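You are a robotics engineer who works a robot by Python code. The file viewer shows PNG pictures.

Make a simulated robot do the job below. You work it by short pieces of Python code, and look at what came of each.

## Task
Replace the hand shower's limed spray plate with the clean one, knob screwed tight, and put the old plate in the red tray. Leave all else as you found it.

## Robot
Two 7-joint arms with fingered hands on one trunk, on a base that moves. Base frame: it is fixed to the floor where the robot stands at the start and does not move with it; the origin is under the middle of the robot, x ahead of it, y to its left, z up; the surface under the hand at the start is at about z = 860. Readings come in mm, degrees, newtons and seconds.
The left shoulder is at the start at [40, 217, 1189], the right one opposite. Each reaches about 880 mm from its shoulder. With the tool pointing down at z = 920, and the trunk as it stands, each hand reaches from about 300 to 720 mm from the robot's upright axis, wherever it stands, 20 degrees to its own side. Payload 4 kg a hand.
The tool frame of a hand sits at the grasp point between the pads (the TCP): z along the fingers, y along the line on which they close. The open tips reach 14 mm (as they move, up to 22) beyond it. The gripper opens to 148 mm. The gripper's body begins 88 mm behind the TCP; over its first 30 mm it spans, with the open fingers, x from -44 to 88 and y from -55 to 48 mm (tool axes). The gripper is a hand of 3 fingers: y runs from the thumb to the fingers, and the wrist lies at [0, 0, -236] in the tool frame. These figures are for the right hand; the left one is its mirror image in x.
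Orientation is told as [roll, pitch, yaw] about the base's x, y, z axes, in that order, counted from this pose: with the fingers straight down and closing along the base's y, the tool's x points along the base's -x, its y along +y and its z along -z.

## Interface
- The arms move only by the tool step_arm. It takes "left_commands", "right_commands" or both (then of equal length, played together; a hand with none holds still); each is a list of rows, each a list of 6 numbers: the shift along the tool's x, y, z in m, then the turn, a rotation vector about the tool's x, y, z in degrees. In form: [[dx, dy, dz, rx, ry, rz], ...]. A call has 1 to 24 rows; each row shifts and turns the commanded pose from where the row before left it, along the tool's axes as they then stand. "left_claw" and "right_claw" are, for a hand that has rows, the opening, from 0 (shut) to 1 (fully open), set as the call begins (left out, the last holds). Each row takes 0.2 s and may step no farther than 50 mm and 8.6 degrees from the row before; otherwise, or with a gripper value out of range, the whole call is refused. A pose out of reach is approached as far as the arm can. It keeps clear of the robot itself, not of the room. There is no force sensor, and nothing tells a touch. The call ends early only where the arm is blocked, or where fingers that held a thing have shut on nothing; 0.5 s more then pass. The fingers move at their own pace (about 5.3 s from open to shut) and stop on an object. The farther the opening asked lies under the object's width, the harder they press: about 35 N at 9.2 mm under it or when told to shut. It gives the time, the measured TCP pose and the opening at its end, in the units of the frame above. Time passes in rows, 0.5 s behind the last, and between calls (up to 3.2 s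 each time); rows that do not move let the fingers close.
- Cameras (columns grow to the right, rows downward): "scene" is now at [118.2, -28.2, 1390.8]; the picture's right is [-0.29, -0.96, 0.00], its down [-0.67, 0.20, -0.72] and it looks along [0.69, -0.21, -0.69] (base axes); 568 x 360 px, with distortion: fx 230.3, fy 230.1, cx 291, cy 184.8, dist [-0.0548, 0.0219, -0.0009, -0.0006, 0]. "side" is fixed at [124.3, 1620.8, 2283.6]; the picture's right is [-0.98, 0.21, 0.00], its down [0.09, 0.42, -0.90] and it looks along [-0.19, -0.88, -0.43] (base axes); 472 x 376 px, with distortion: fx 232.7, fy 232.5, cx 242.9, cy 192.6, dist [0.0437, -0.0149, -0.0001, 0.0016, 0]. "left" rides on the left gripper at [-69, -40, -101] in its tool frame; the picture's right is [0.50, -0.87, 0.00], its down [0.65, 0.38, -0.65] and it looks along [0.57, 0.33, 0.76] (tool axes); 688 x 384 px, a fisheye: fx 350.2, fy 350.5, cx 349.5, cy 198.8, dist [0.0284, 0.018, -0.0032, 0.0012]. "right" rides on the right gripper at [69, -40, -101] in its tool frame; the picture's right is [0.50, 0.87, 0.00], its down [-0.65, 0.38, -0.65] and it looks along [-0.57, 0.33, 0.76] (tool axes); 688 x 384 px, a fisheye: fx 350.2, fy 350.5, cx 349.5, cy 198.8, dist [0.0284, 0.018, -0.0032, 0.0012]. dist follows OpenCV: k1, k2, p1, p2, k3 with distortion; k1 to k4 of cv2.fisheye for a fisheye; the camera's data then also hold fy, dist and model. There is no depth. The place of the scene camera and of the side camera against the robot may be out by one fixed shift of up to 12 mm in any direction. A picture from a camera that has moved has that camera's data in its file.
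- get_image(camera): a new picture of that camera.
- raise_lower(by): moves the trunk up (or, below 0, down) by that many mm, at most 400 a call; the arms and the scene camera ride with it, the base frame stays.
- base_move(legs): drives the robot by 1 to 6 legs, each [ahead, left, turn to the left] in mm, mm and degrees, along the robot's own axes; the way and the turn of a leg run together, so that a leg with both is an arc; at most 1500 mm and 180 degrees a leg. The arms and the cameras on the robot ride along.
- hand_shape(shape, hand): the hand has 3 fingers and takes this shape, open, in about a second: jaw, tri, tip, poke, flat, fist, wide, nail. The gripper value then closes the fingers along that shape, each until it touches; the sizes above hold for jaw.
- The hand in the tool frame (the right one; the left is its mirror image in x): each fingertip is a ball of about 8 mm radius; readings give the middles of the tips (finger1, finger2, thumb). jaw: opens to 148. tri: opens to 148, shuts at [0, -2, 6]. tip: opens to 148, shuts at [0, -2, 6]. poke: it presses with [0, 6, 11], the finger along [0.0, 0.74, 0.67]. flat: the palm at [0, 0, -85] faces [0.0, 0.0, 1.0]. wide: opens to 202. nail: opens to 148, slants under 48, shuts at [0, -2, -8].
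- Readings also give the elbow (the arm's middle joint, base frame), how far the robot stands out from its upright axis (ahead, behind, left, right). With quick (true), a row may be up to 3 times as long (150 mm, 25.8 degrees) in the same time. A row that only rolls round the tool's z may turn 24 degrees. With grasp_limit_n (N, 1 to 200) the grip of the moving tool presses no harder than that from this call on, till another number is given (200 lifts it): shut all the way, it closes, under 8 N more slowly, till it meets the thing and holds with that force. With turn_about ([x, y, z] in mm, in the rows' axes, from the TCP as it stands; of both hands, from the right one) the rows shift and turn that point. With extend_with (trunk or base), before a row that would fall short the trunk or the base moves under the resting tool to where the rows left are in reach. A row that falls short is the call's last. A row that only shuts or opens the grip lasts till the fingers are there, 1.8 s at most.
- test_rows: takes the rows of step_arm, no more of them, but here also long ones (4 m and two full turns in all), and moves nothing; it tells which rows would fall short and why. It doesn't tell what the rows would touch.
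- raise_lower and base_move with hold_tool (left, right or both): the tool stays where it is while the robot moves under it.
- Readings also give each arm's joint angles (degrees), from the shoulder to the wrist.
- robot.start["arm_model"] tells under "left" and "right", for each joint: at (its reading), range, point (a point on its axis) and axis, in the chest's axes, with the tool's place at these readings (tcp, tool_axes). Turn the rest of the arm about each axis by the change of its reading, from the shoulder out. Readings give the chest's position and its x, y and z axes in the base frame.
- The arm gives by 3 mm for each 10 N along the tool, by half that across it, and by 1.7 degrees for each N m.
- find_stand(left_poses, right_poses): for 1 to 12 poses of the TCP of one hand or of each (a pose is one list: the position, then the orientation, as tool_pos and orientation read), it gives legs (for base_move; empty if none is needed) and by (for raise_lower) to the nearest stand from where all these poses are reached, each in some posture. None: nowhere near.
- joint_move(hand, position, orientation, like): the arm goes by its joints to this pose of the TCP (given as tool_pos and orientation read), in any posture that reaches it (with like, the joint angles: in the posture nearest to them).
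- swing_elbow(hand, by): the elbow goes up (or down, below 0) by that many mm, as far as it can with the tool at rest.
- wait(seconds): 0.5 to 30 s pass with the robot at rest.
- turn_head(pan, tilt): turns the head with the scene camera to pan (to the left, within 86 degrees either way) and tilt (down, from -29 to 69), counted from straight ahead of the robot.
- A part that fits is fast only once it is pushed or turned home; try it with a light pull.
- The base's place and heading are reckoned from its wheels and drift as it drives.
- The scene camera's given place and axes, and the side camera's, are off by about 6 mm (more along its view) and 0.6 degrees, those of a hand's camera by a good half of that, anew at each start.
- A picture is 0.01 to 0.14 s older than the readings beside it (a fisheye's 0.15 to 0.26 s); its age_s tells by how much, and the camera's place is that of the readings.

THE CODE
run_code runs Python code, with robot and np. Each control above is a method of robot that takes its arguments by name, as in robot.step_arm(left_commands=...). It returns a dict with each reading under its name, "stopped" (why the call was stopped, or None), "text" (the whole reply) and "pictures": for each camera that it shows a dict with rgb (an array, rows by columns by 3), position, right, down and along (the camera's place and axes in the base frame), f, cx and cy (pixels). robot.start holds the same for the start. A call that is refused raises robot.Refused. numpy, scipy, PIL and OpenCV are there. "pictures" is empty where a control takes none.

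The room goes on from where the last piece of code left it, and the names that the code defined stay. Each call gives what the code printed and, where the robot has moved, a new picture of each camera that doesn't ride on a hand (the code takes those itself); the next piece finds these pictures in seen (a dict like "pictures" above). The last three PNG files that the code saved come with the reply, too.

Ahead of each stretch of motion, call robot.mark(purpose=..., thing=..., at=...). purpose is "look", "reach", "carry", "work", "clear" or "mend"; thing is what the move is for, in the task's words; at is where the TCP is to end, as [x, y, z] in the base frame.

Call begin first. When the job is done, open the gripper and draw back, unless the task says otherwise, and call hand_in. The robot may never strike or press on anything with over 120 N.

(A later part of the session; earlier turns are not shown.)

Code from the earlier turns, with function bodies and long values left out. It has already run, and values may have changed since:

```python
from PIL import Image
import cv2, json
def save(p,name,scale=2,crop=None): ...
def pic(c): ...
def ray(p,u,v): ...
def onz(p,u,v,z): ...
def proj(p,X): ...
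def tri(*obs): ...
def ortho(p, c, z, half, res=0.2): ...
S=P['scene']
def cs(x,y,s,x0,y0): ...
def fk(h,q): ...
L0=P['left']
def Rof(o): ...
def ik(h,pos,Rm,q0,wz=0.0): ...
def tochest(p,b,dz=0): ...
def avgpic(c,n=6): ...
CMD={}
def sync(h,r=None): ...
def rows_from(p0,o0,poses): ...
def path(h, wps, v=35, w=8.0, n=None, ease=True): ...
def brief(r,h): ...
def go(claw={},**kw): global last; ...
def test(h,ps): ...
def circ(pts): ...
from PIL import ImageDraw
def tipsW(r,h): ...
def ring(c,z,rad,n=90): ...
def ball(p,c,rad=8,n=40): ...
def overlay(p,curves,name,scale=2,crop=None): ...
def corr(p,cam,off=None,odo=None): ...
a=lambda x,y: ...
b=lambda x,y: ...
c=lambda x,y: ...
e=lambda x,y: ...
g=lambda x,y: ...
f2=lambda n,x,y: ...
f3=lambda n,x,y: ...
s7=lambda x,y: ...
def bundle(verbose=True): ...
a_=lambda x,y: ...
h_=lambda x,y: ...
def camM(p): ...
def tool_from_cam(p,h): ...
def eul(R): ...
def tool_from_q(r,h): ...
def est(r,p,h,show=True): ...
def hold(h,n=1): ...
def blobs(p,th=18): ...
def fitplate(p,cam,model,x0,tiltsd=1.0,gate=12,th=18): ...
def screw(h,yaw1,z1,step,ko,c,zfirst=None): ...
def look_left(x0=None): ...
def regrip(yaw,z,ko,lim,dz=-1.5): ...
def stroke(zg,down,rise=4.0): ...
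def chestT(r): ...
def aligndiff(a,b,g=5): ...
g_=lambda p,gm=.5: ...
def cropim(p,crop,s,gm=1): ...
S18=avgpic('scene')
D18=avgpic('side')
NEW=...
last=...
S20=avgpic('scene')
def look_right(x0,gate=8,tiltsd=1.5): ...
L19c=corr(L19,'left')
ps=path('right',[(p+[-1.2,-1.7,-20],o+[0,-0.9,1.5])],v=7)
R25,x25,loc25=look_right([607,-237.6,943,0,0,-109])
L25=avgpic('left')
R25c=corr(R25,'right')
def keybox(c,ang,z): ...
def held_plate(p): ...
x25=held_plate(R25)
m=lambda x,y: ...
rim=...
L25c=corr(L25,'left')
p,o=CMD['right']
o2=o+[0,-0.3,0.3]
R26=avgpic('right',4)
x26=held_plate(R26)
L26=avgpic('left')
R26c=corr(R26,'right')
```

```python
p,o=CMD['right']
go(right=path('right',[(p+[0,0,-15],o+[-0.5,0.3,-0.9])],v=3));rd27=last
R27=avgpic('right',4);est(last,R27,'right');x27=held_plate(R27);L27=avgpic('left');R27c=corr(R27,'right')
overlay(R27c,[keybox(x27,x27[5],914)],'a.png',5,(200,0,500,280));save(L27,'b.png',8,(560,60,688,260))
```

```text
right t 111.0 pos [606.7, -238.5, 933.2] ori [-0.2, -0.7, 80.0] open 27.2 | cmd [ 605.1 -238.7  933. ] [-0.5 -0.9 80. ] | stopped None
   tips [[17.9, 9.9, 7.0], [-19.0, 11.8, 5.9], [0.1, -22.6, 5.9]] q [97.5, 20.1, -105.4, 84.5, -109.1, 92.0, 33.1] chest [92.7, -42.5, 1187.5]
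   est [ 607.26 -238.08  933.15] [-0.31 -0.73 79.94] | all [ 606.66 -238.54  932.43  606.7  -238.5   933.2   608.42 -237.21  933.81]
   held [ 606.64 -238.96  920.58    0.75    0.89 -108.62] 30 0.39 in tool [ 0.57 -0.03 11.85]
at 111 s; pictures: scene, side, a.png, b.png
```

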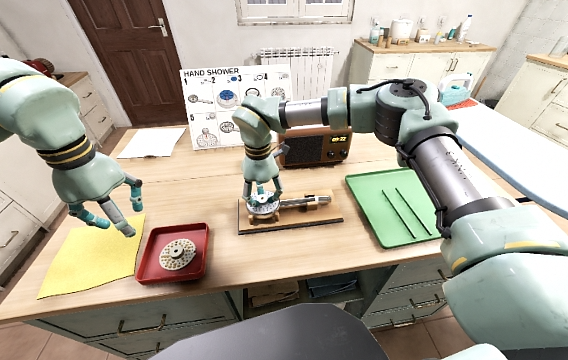

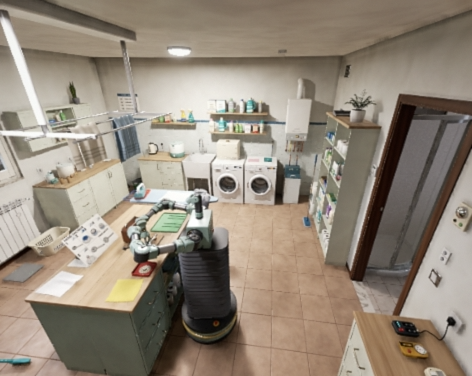

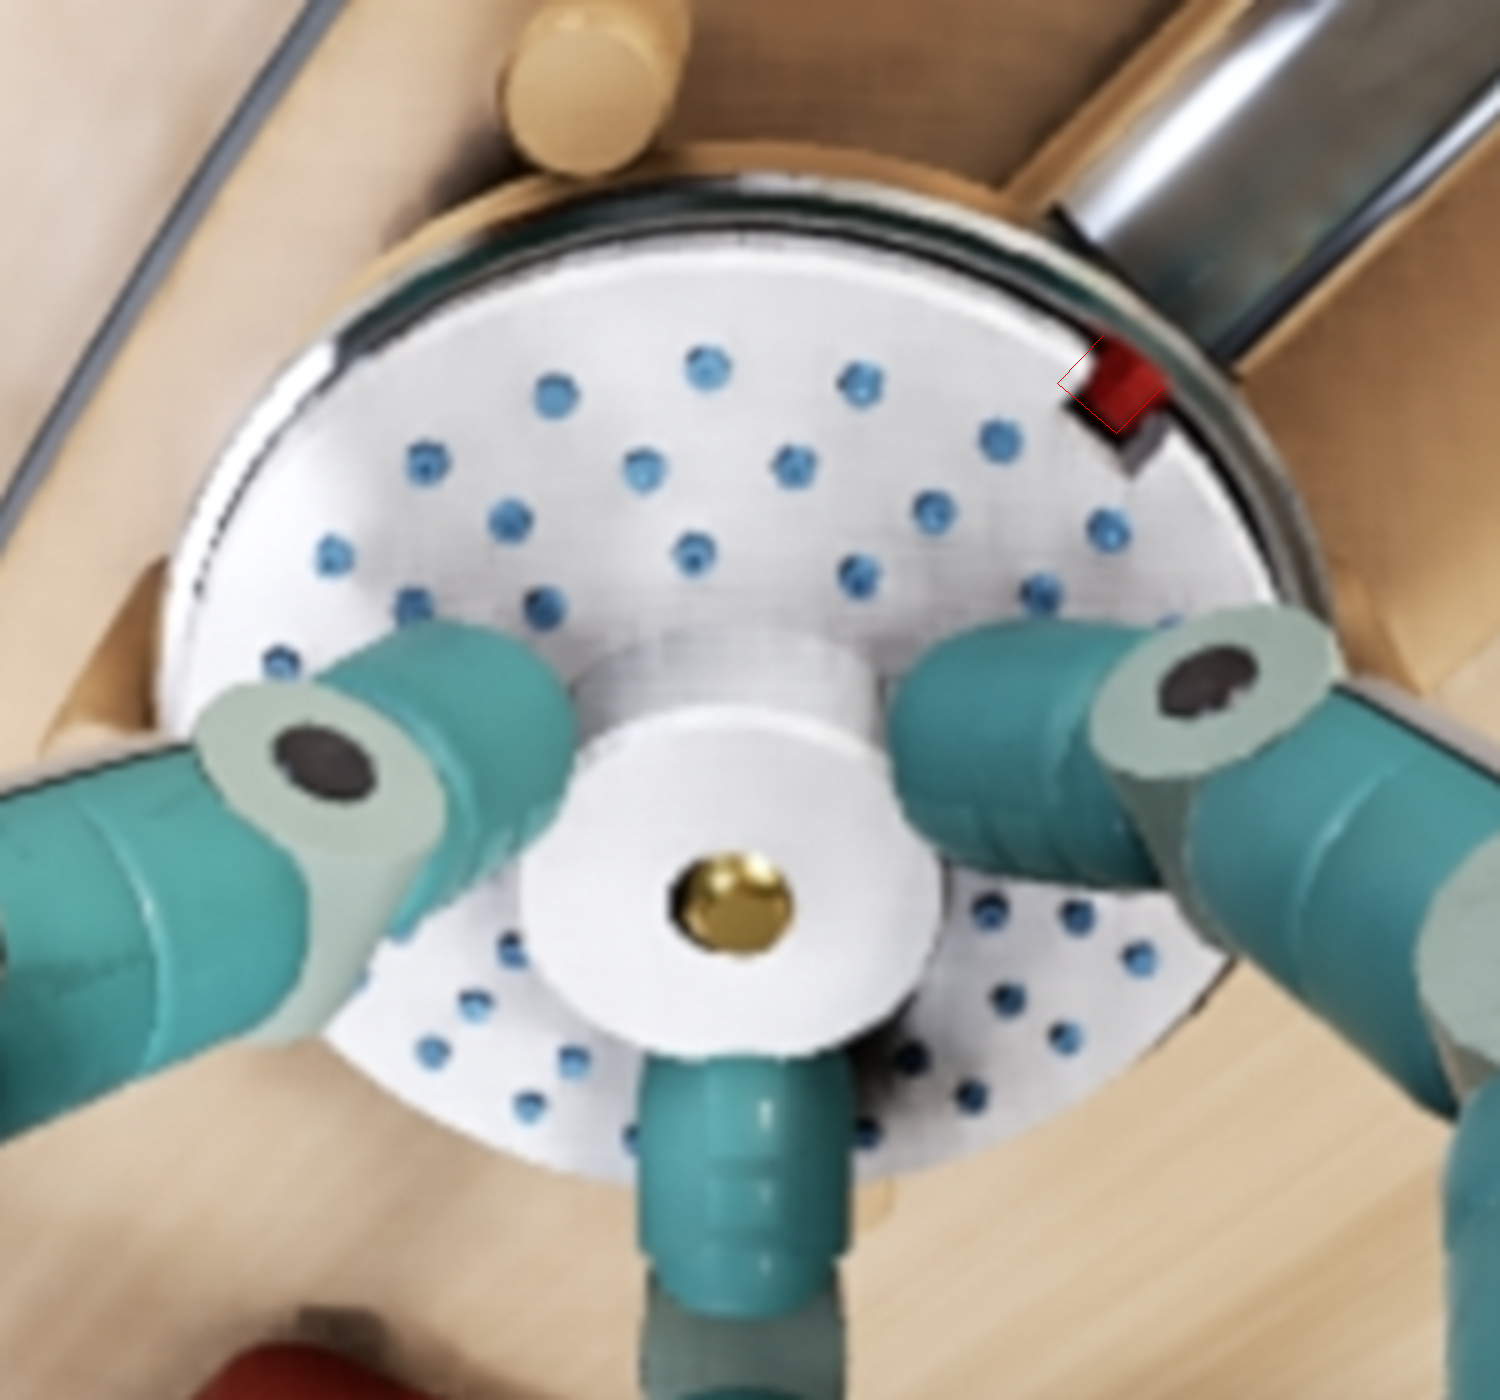

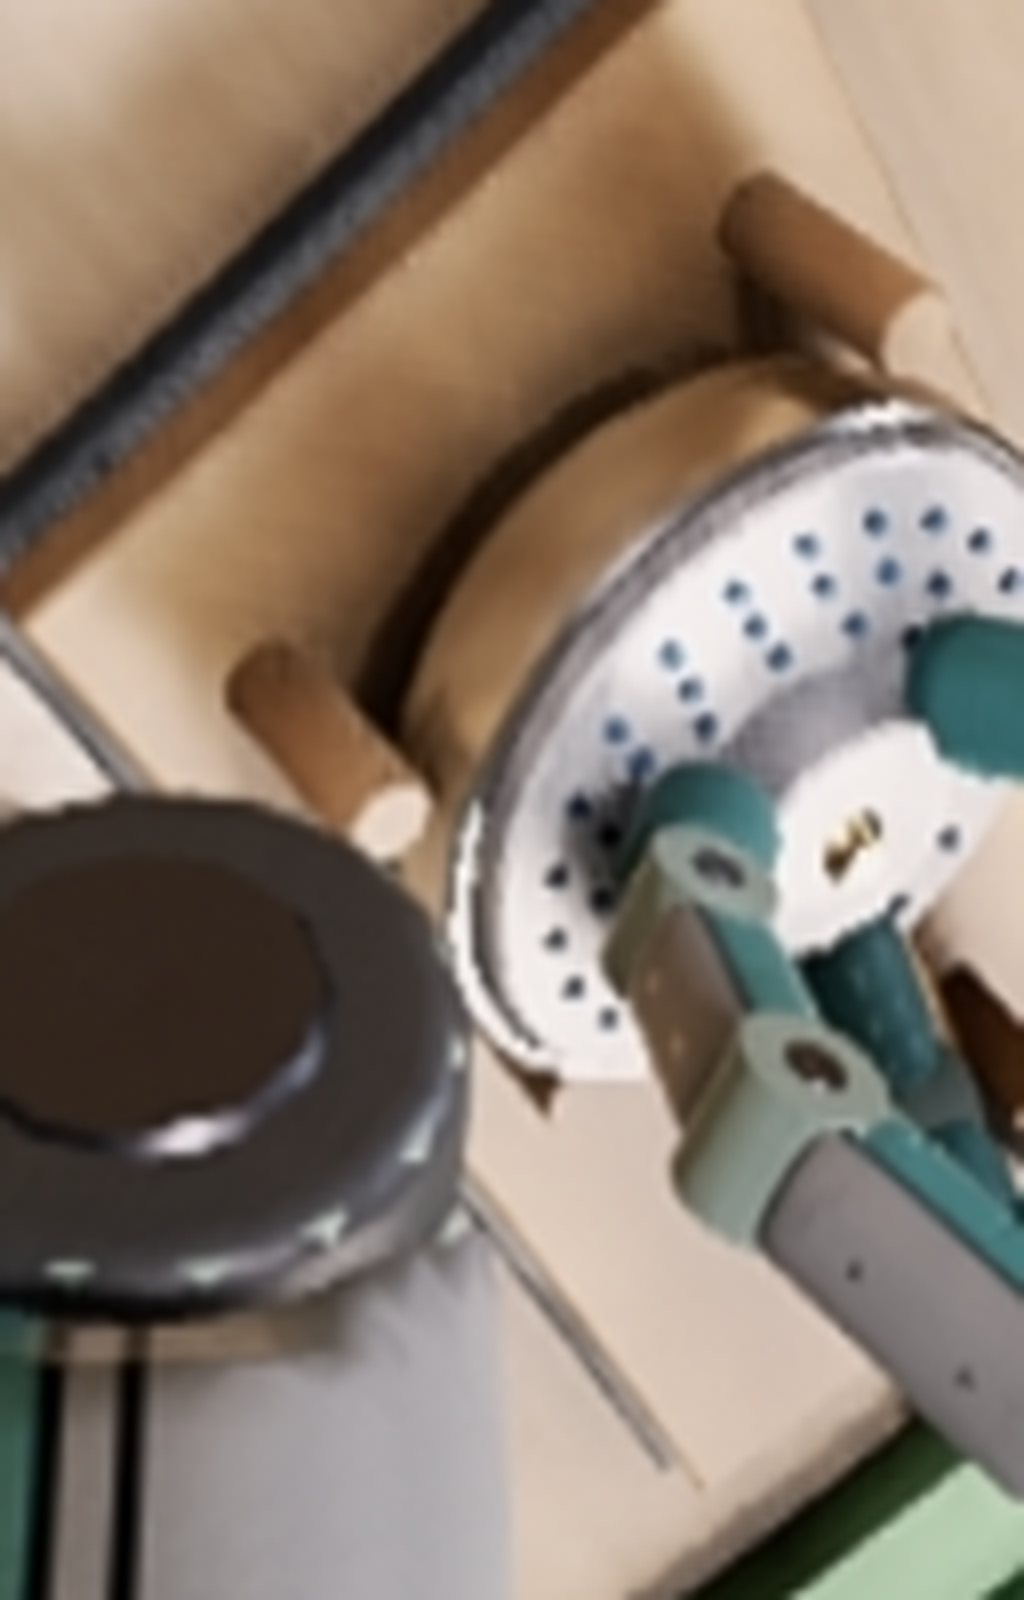

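```python
p,o=CMD['right'];o2=o+[0,0,-0.4]
go(right=[(p+[-0.4,-0.1,z],o2) for z in(-1,-2.5,-4,-5.5,-7,-8)]);rd28=last
R28=avgpic('right',4);est(last,R28,'right');x28=held_plate(R28);L28=avgpic('left')
save(R28,'a.png',5,(200,0,500,280));save(L28,'b.png',8,(560,60,688,260))
```

```text
right t 112.6 pos [606.6, -239.6, 925.3] ori [-0.3, -0.7, 79.4] open 27.1 | cmd [ 604.7 -238.8  925. ] [-0.5 -0.9 79.6] | stopped None
   tips [[18.8, 10.9, 6.3], [-19.8, 11.4, 5.4], [0.1, -22.6, 5.9]] q [96.8, 20.2, -105.5, 84.6, -109.5, 91.5, 34.0] chest [92.4, -42.5, 1187.5]
   est [ 606.79 -238.78  925.86] [-0.34 -0.74 79.41] | all [ 606.4  -238.87  925.07  606.6  -239.6   925.3   607.37 -237.86  927.21]
   held [ 606.61 -239.13  913.27    0.02    0.49 -110.39] 30 0.36 in tool [ 0.39 -0.21 11.8 ]
at 113 s; pictures: scene, side, a.png, b.png
```

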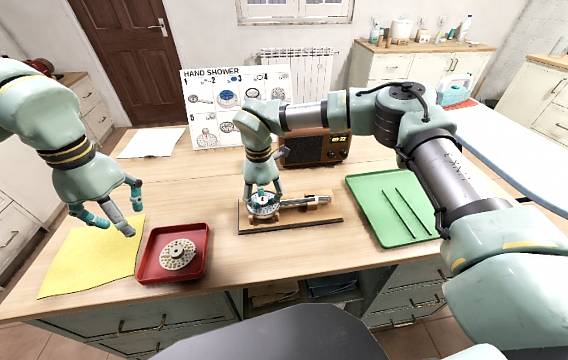

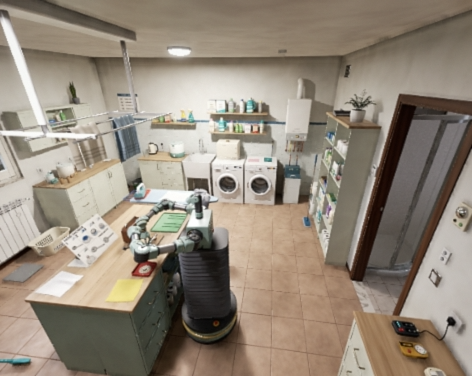

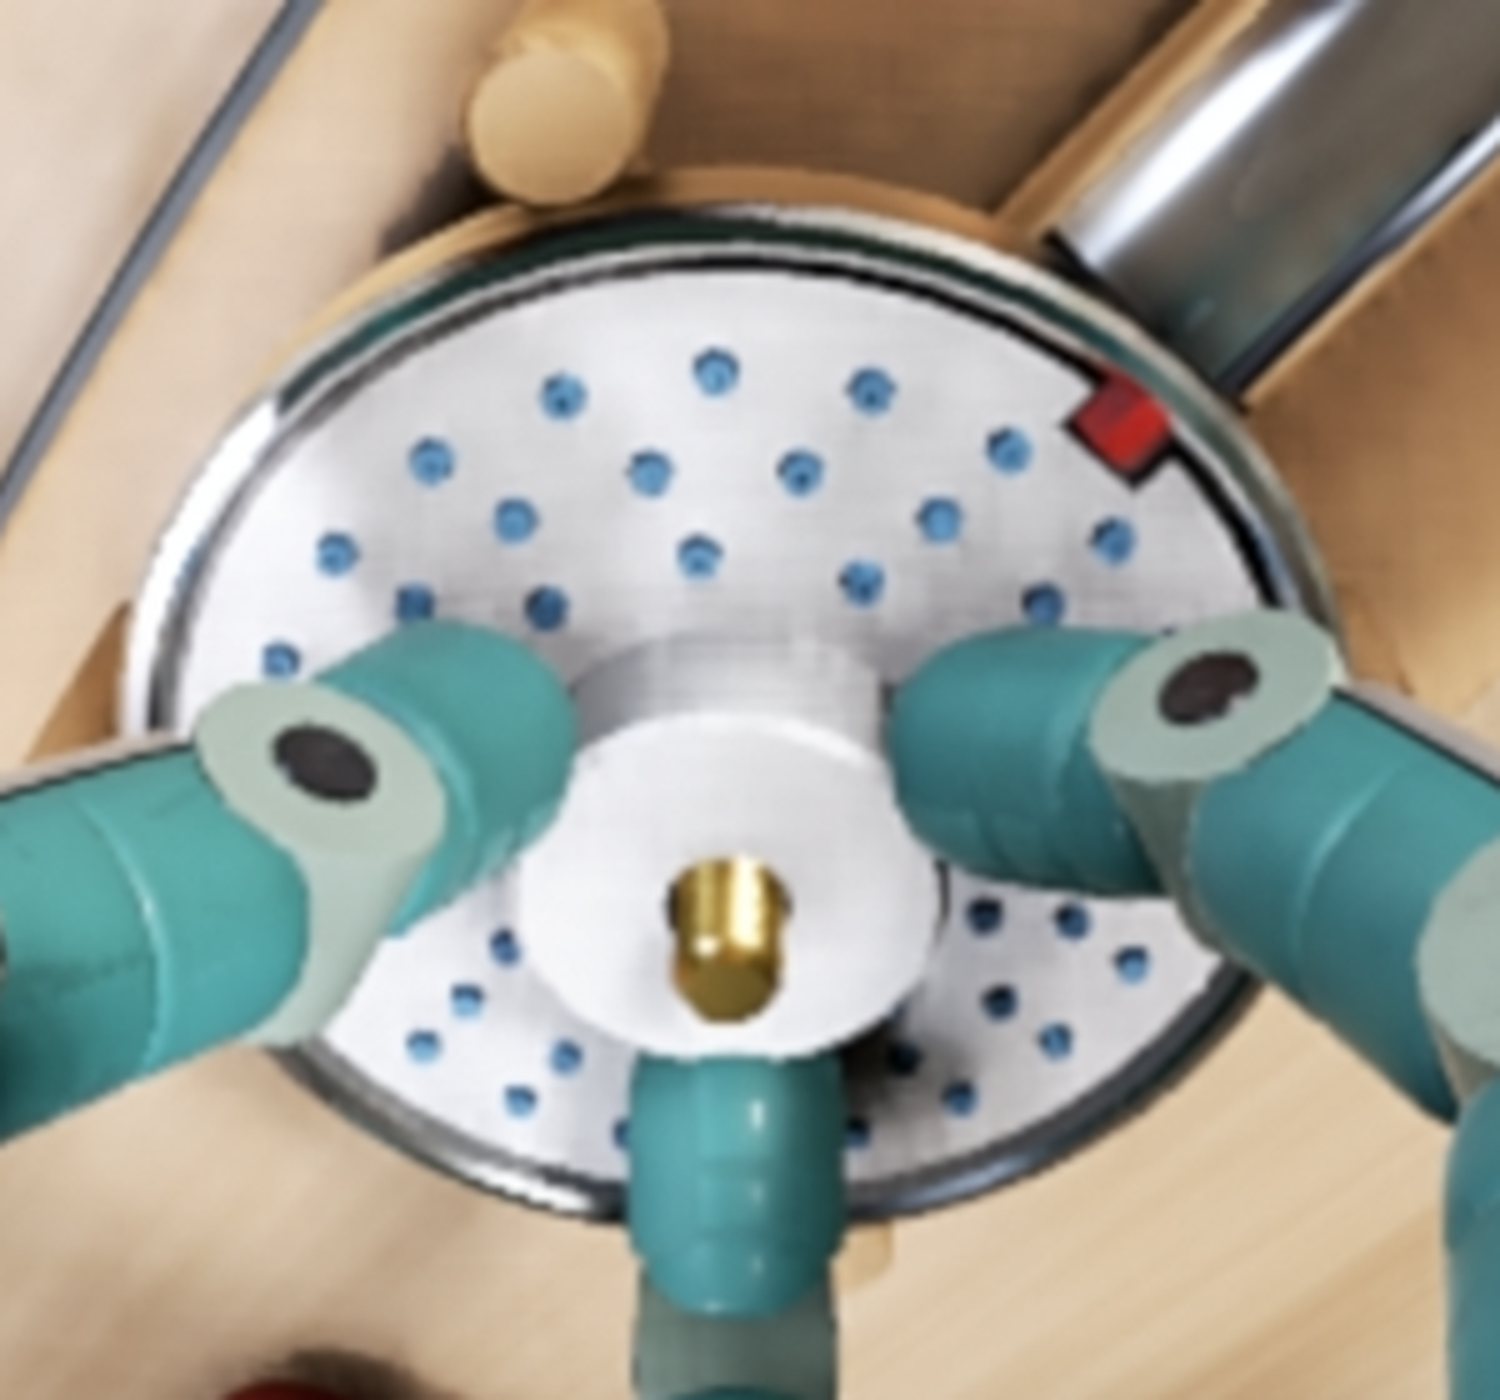

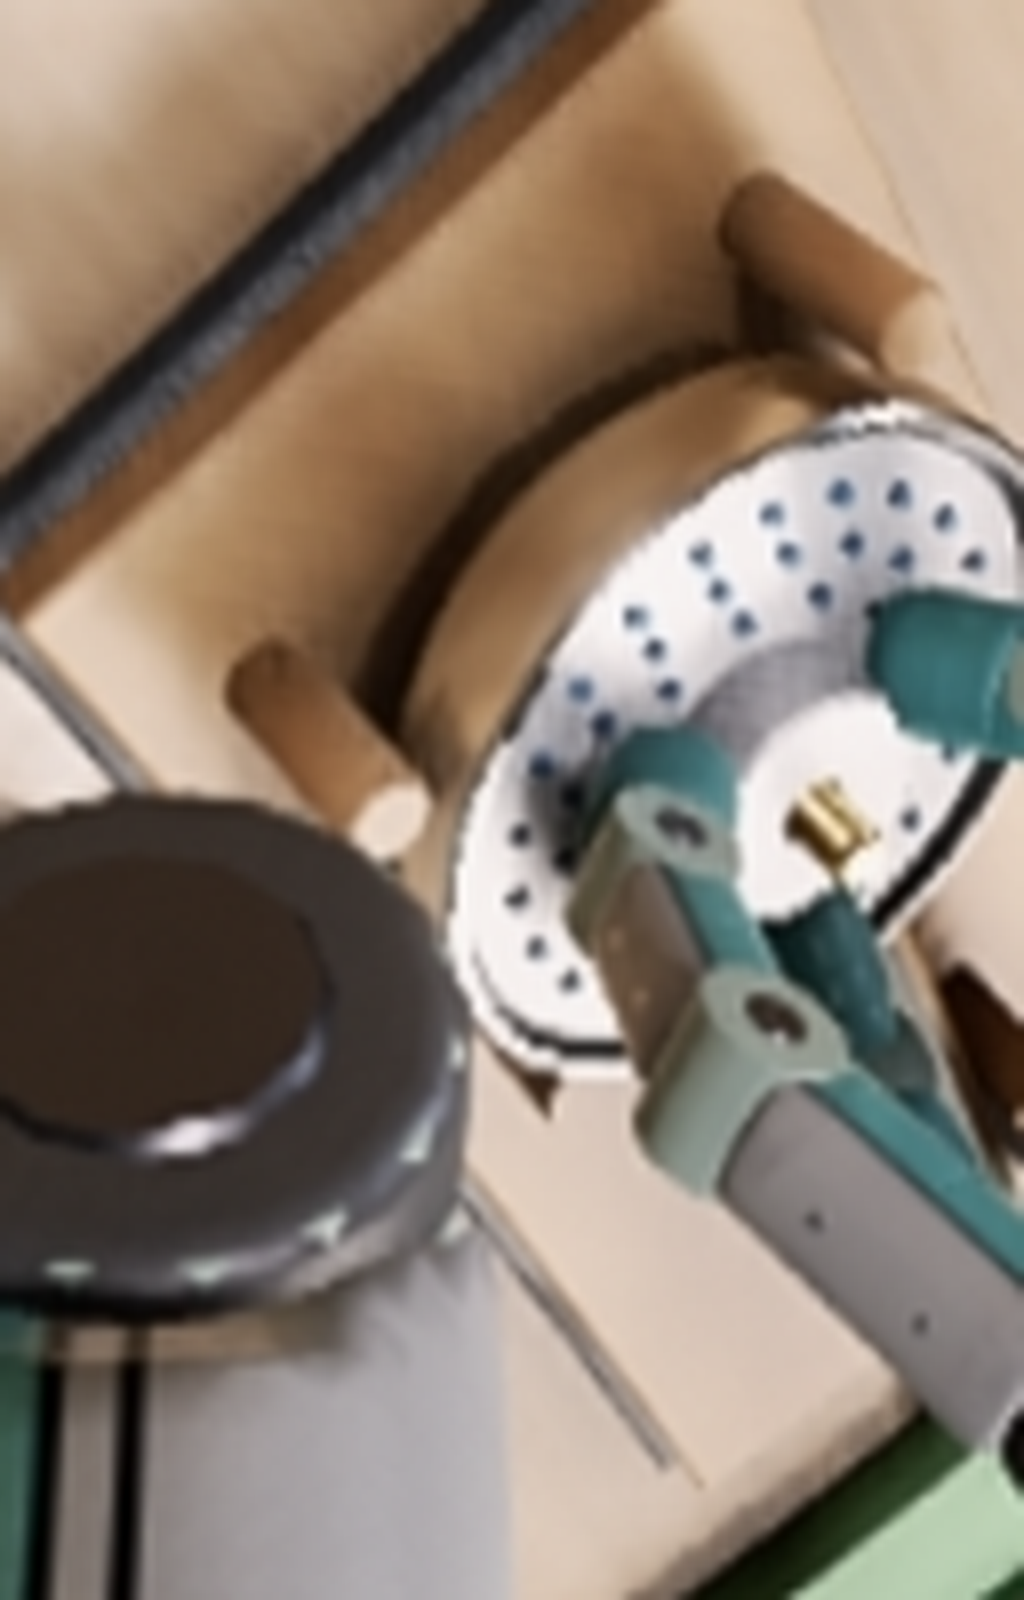

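```python
robot.mark(purpose="clear",thing="clean spray plate",at=[606,-239,985])
go(right=hold('right',1),claw={'right':0.34})
p,o=CMD['right']
go(right=[(p+[0,0,z],o) for z in(5,18,40,60)]);rd29=last
R29,x29,loc29=look_right([606.6,-239,913.5,0,0,-110.2])
save(R29,'a.png',5,(200,0,500,220))
S20c=corr(S20,'scene')
sd=lambda x,y:(D18,*cs(x,y,7,20,180));sc=lambda x,y:(S20c,*cs(x,y,3,0,0))
print('sheet TL',tri(sd(290,428),sc(538,210)));print('sheet TR',tri(sd(540,236),sc(868,192)));print('sheet BL',tri(sd(480,607),sc(580,451)),onz(*sc(580,451),866))
print('sheet BR',onz(*sd(688,395),866),'foot',onz(*sd(330,603),866))
print('table FL',onz(*sd(35,833),866),onz(*sc(383,390),866),'FR',onz(*sd(795,173),866),onz(*sc(1228,328),866),'NL',onz(*sd(785,918),866),'NR',onz(*sc(1662,703),866))
print('radio top',tri(sd(738,325),sc(868,378)),tri(sd(768,352),sc(845,398)))
```

```text
right t 114.3 pos [605.9, -238.6, 925.3] ori [-0.2, -0.7, 79.4] open 46.7 | cmd [ 604.7 -238.8  925. ] [-0.5 -0.9 79.6] | stopped None
   tips [[24.3, 14.6, 3.7], [-23.5, 13.7, 3.4], [-0.1, -27.1, 4.5]] q [96.7, 20.1, -105.6, 84.5, -109.5, 91.5, 34.0] chest [92.7, -42.6, 1187.5]
right t 115.7 pos [605.5, -239.4, 986.5] ori [-0.3, -0.7, 79.4] open 49.8 | cmd [ 604.7 -238.8  985. ] [-0.5 -0.9 79.6] | stopped None
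   tips [[28.9, 16.9, 5.2], [-27.9, 16.7, 5.5], [0.2, -32.9, 6.4]] q [102.9, 20.3, -104.4, 84.4, -106.3, 96.7, 30.7] chest [92.5, -42.4, 1187.5]
   est [ 606.19 -238.64  986.01] [-0.34 -0.71 79.42] | all [ 605.77 -238.9   984.88  605.5  -239.4   986.5   607.3  -237.61  986.64]
   plate [ 605.58 -239.11  915.67    0.32    0.4  -110.4 ] 52 0.28 in tool [ 1.13  0.35 69.19] world [ 606.2  -238.91  916.8 ]
sheet TL (array([1204.9 , -174.09, 1124.81]), [6.5, 6.5])
sheet TR (array([1080.41, -584.29, 1120.32]), [7.6, 7.6])
sheet BL (array([1057.56, -126.25,  868.33]), [12.7, 12.7]) [1038.98 -121.16  866.  ]
sheet BR [ 941.67 -549.82  866.  ] foot [1248.21 -194.35  866.  ]
table FL [1390.82  107.64  866.  ] [1352.48  113.24  866.  ] FR [  928.2  -1231.92   866.  ] [  883.98 -1191.09   866.  ] NL [629.27 384.21 866.  ] NR [ 143.12 -921.78  866.  ]
radio top (array([ 814.48, -441.16, 1018.34]), [18.4, 18.4]) (array([ 770.87, -386.99, 1017.2 ]), [6.6, 6.6])
at 116 s; pictures: scene, side, a.png
```

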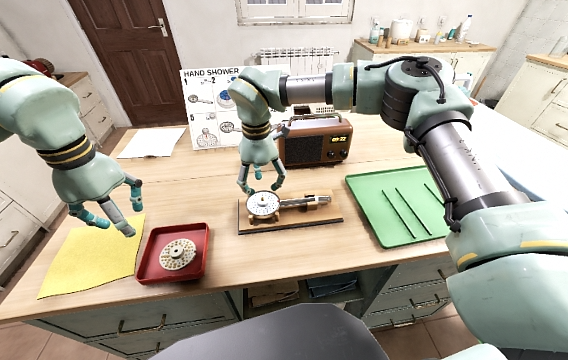

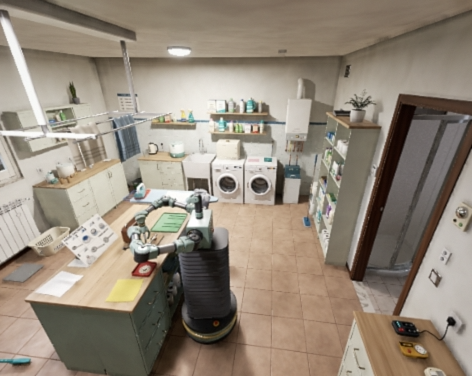

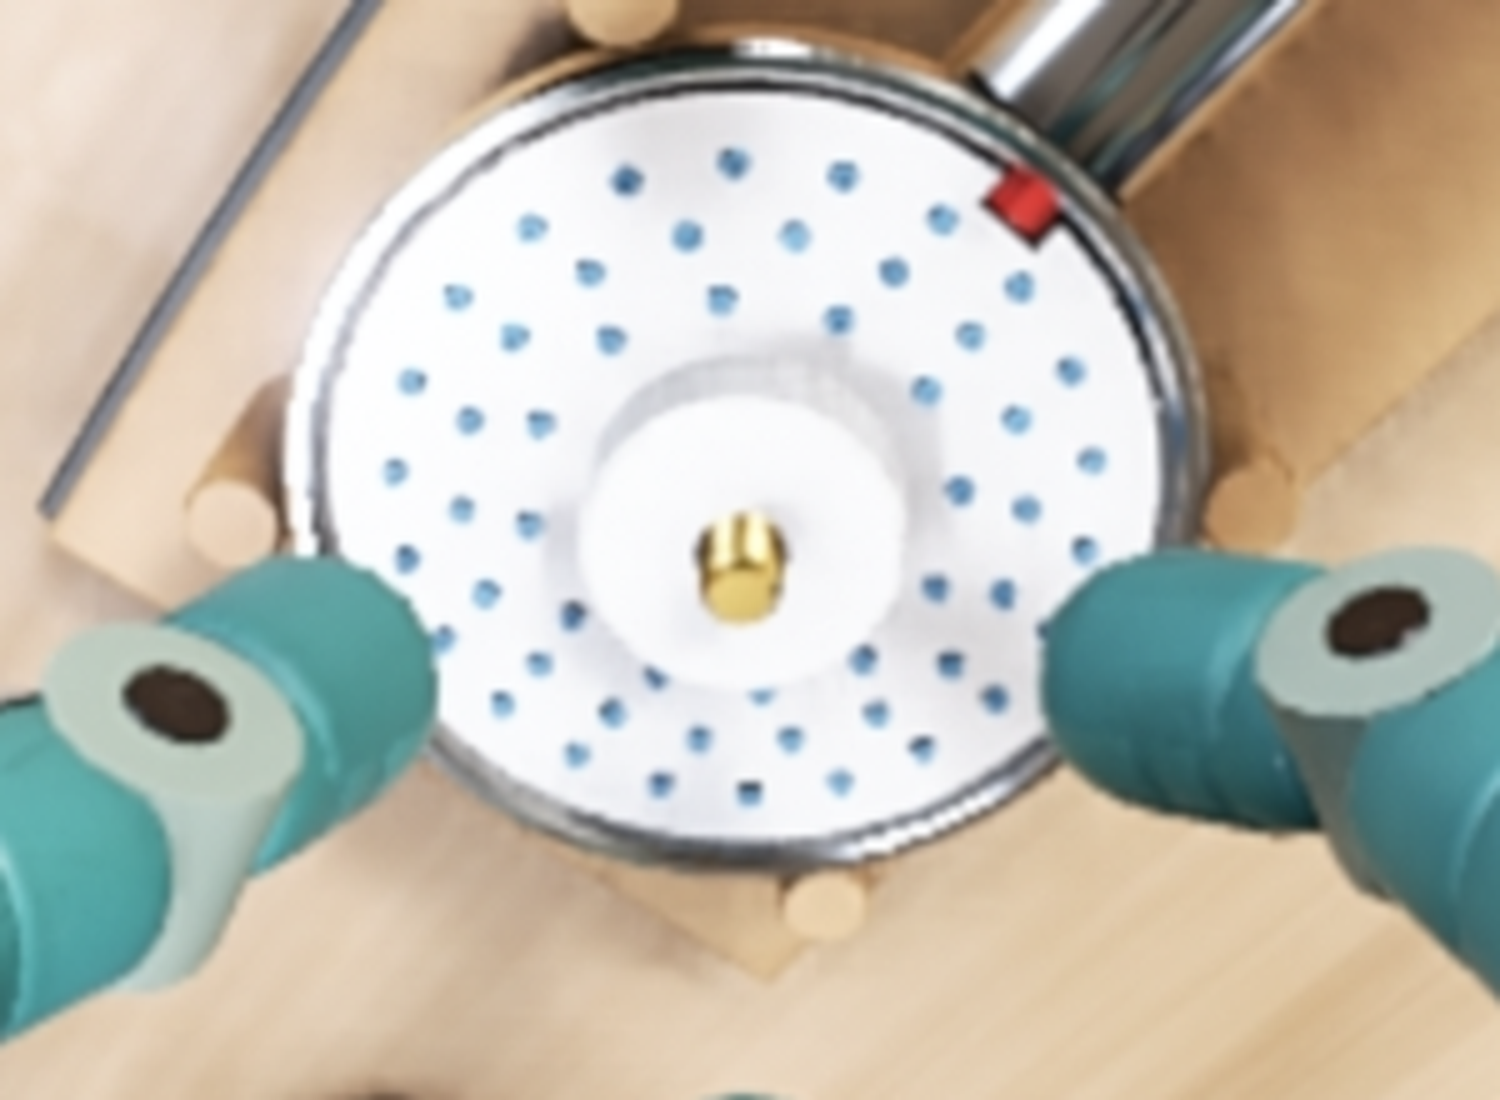

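```python
D29=avgpic('side')
im=Image.fromarray(ortho(D29,(400,-200),0,2200,3.2));dr=ImageDraw.Draw(im);N=im.width
def px(x,y): return (N/2-(y+200)/3.2,N/2-(x-400)/3.2)
for x in range(-1500,2600,500):
    dr.line([px(x,-2400),px(x,2000)],fill=(0,0,255));dr.text(px(x,1900),str(x),fill=(255,255,0))
for y in range(-2000,2100,500):
    dr.line([px(-1800,y),px(2600,y)],fill=(0,0,255));dr.text(px(2550,y),str(y),fill=(255,255,0))
def uv(u,v): return np.array([0.941*u+0.339*v,-0.339*u+0.941*v])
dr.line([px(*uv(*q)) for q in[(447,570),(1236,570),(1236,-820),(447,-820),(447,570)]],fill=(255,0,0),width=2)
dr.line([px(*q[:2]) for q in ring((87.7,-39.6),0,276)],fill=(255,0,0),width=2)
im.save('a.png')
print('sideboard corner',[onz(D29,1418/4,1246/4,z) for z in (860,900)],'brush',onz(D29,120/4,1442/4,10))
```

```text
sideboard corner [array([-849.03,  705.86,  860.  ]), array([-821.68,  731.57,  900.  ])] brush [1710.97  -31.58   10.  ]
at 116 s; pictures: a.png
```

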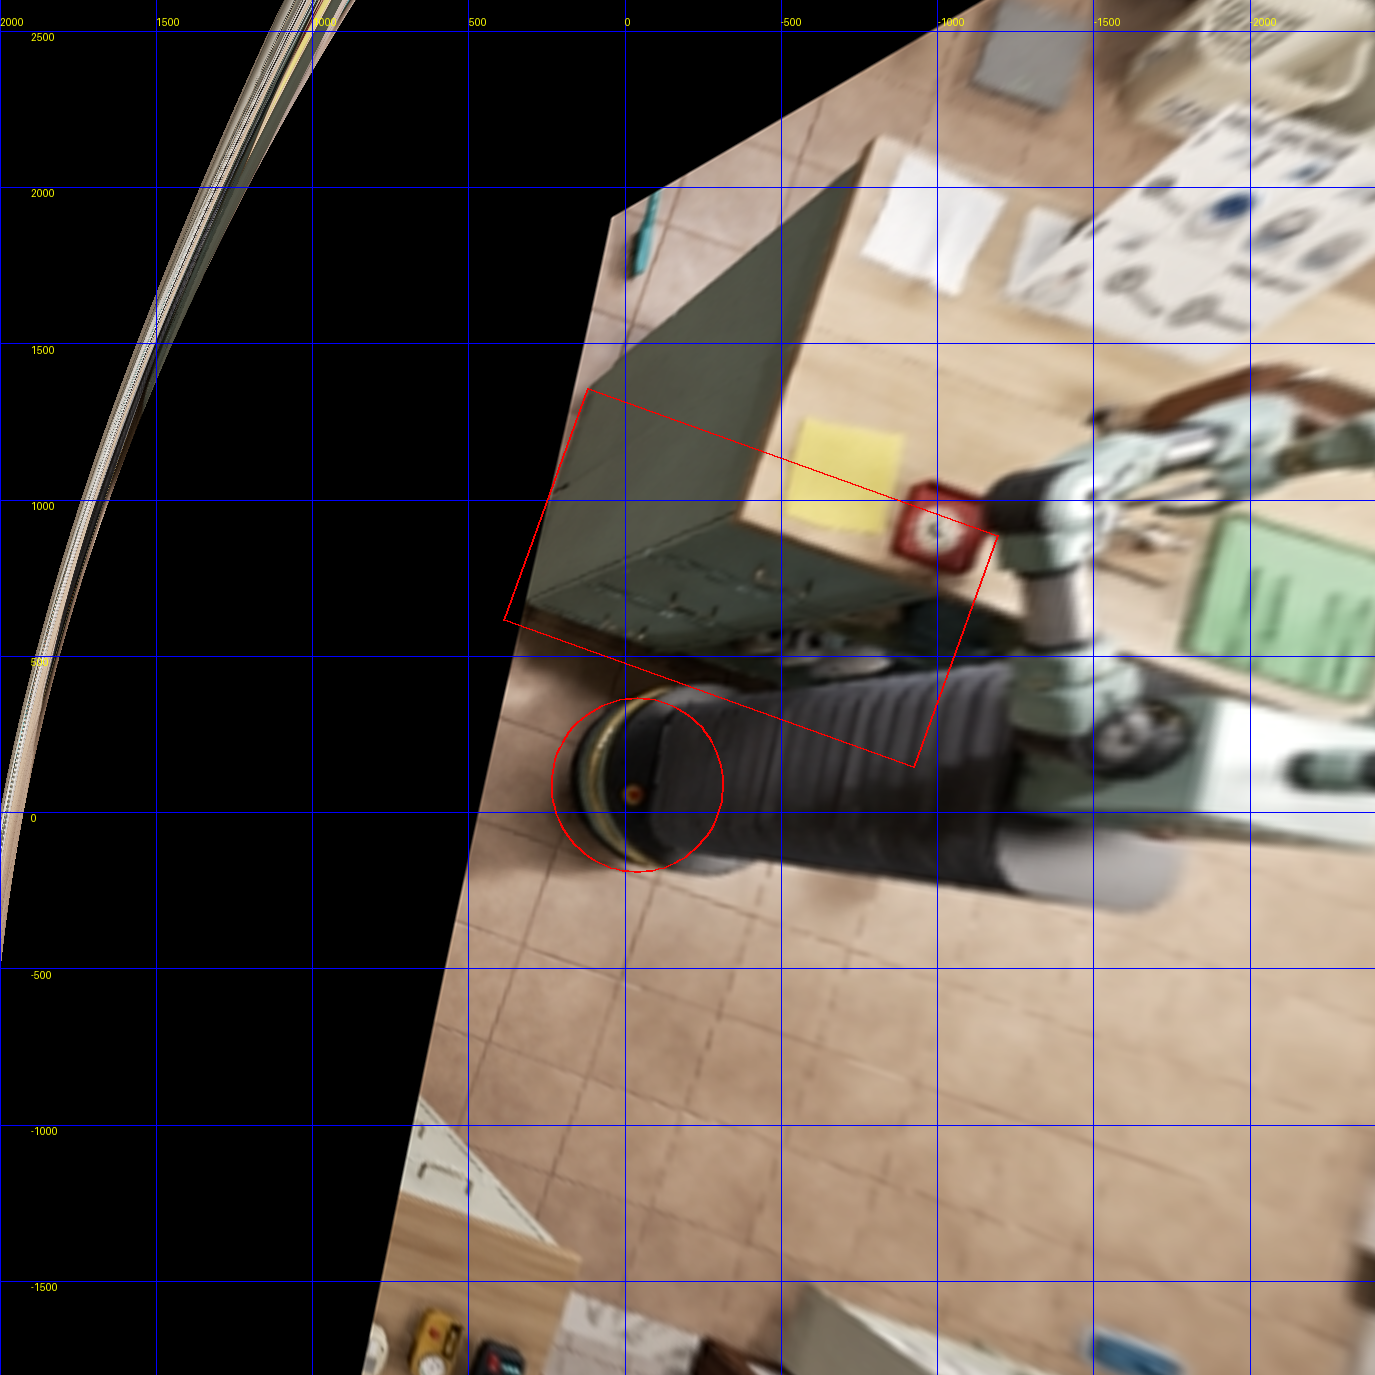

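```python
def floormap(p,c=(700,300),half=2000,res=4.5,z=0,rob=None):
    n=int(2*half/res);a_=(np.arange(n)-n/2+.5)*res
    V,U=np.meshgrid(c[1]-a_,c[0]-a_);XY=uv(U.ravel(),V.ravel());X=np.c_[XY.T,np.full(n*n,z)]
    q=proj(p,X).astype(np.float32);dd=X-p['position'];bad=(dd@p['along'])<0.4*np.linalg.norm(dd,axis=1);q[bad]=-10
    im=Image.fromarray(cv2.remap(p['rgb'],q[:,0].reshape(n,n),q[:,1].reshape(n,n),cv2.INTER_CUBIC));dr=ImageDraw.Draw(im)
    px=lambda u,v:(n/2-(v-c[1])/res,n/2-(u-c[0])/res)
    for k in range(-3000,3600,500):
        dr.line([px(k,-4000),px(k,4000)],fill=(0,0,255));dr.text((3,px(k,0)[1]),str(k),fill=(255,255,0))
        dr.line([px(-4000,k),px(4000,k)],fill=(0,0,255));dr.text((px(0,k)[0]+2,3),str(k),fill=(255,255,0))
    dr.line([px(*q) for q in[(447,570),(1236,570),(1236,-820),(447,-820),(447,570)]],fill=(255,0,0),width=2)
    return np.array(im)
def touv(X): return np.array([0.941*X[0]-0.339*X[1],0.339*X[0]+0.941*X[1],*X[2:]])
ims=[floormap(p) for p in (corr(S,'scene'),corr(S18,'scene'),corr(L0,'left'),L19c)]
Image.fromarray(np.vstack([np.hstack(ims[:2]),np.hstack(ims[2:])])).save('a.png')
```

```text
at 116 s; pictures: a.png
```

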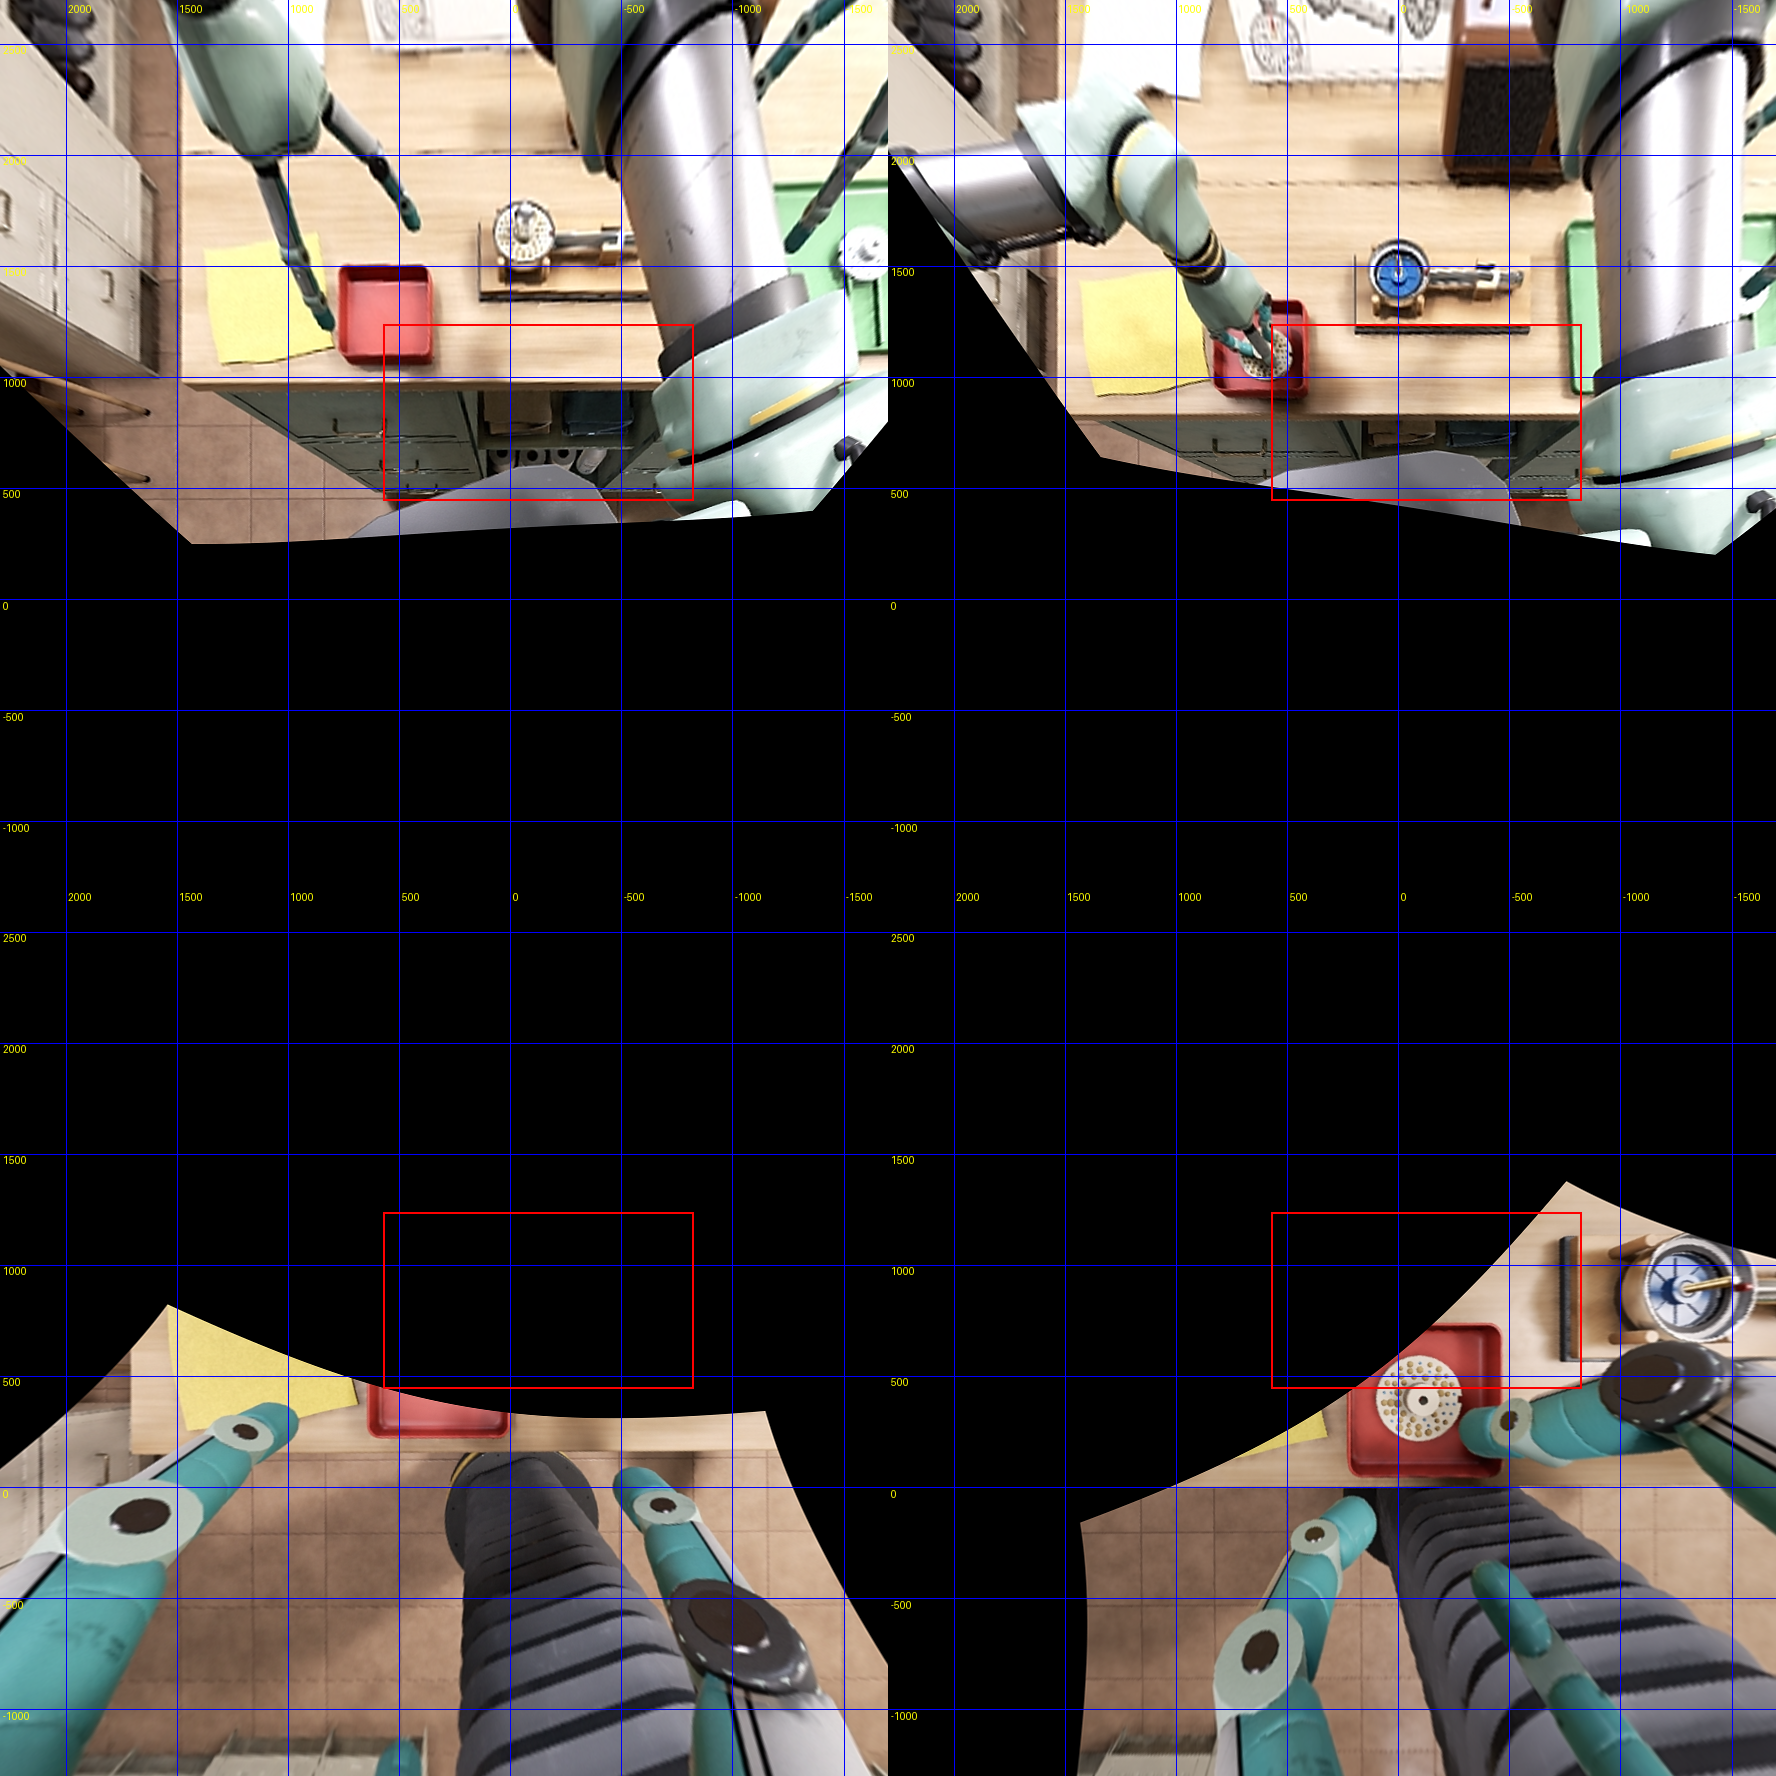

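```python
HOME=np.array(last['robot x, y, heading'])
robot.mark(purpose="mend",thing="knob",at=[214,282,986])
r=robot.base_move(legs=[[-493,427,0]]);last=r;print(r['text'])
S30=avgpic('scene');D30=avgpic('side');R30=avgpic('right');L30=avgpic('left')
save(g_(S30,.75),'scene.png',3);save(g_(D30,.7),'a.png',7,(110,200,350,376));save(R30,'right.png')
```

```text
time: 119.8
left_tool_pos: [177.8, 593.6, 1038.7]
left_orientation: [-0.1, 0.0, 44.6]
left_opening: 54.7
left_shape: jaw
left_fingertips: [[-31.2, 17.2, 6.3], [29.8, 17.3, 5.7], [0.0, -34.8, 5.5]]
left_joint angles: [108.4, 43.0, -98.9, 109.0, -111.1, 108.2, -2.5]
left_elbow: [82.4, 859.7, 1273.0]
right_tool_pos: [194.2, 294.1, 987.7]
right_orientation: [-0.3, -0.5, 78.8]
right_opening: 49.8
right_shape: jaw
right_fingertips: [[28.9, 16.9, 5.2], [-27.9, 16.7, 5.5], [0.2, -32.9, 6.4]]
right_joint angles: [103.0, 20.3, -104.4, 84.4, -106.3, 96.8, 30.7]
right_elbow: [-14.1, 103.6, 1258.9]
trunk travel left (down, up): [-358.0, 147.0]
robot x, y, heading: [-325.1, 493.4, -12.7]
stands out: [621.0, 276.0, 513.0, 388.0]
chest position: [-316.5, 494.9, 1187.8]
chest axes: [[0.976, -0.2179, -0.0045], [0.2179, 0.976, -0.001], [0.0046, 0.0, 1.0]]
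head pan, tilt: [-16.6, 43.7]
at 120 s; pictures: scene, side, scene.png, a.png, right.png
```

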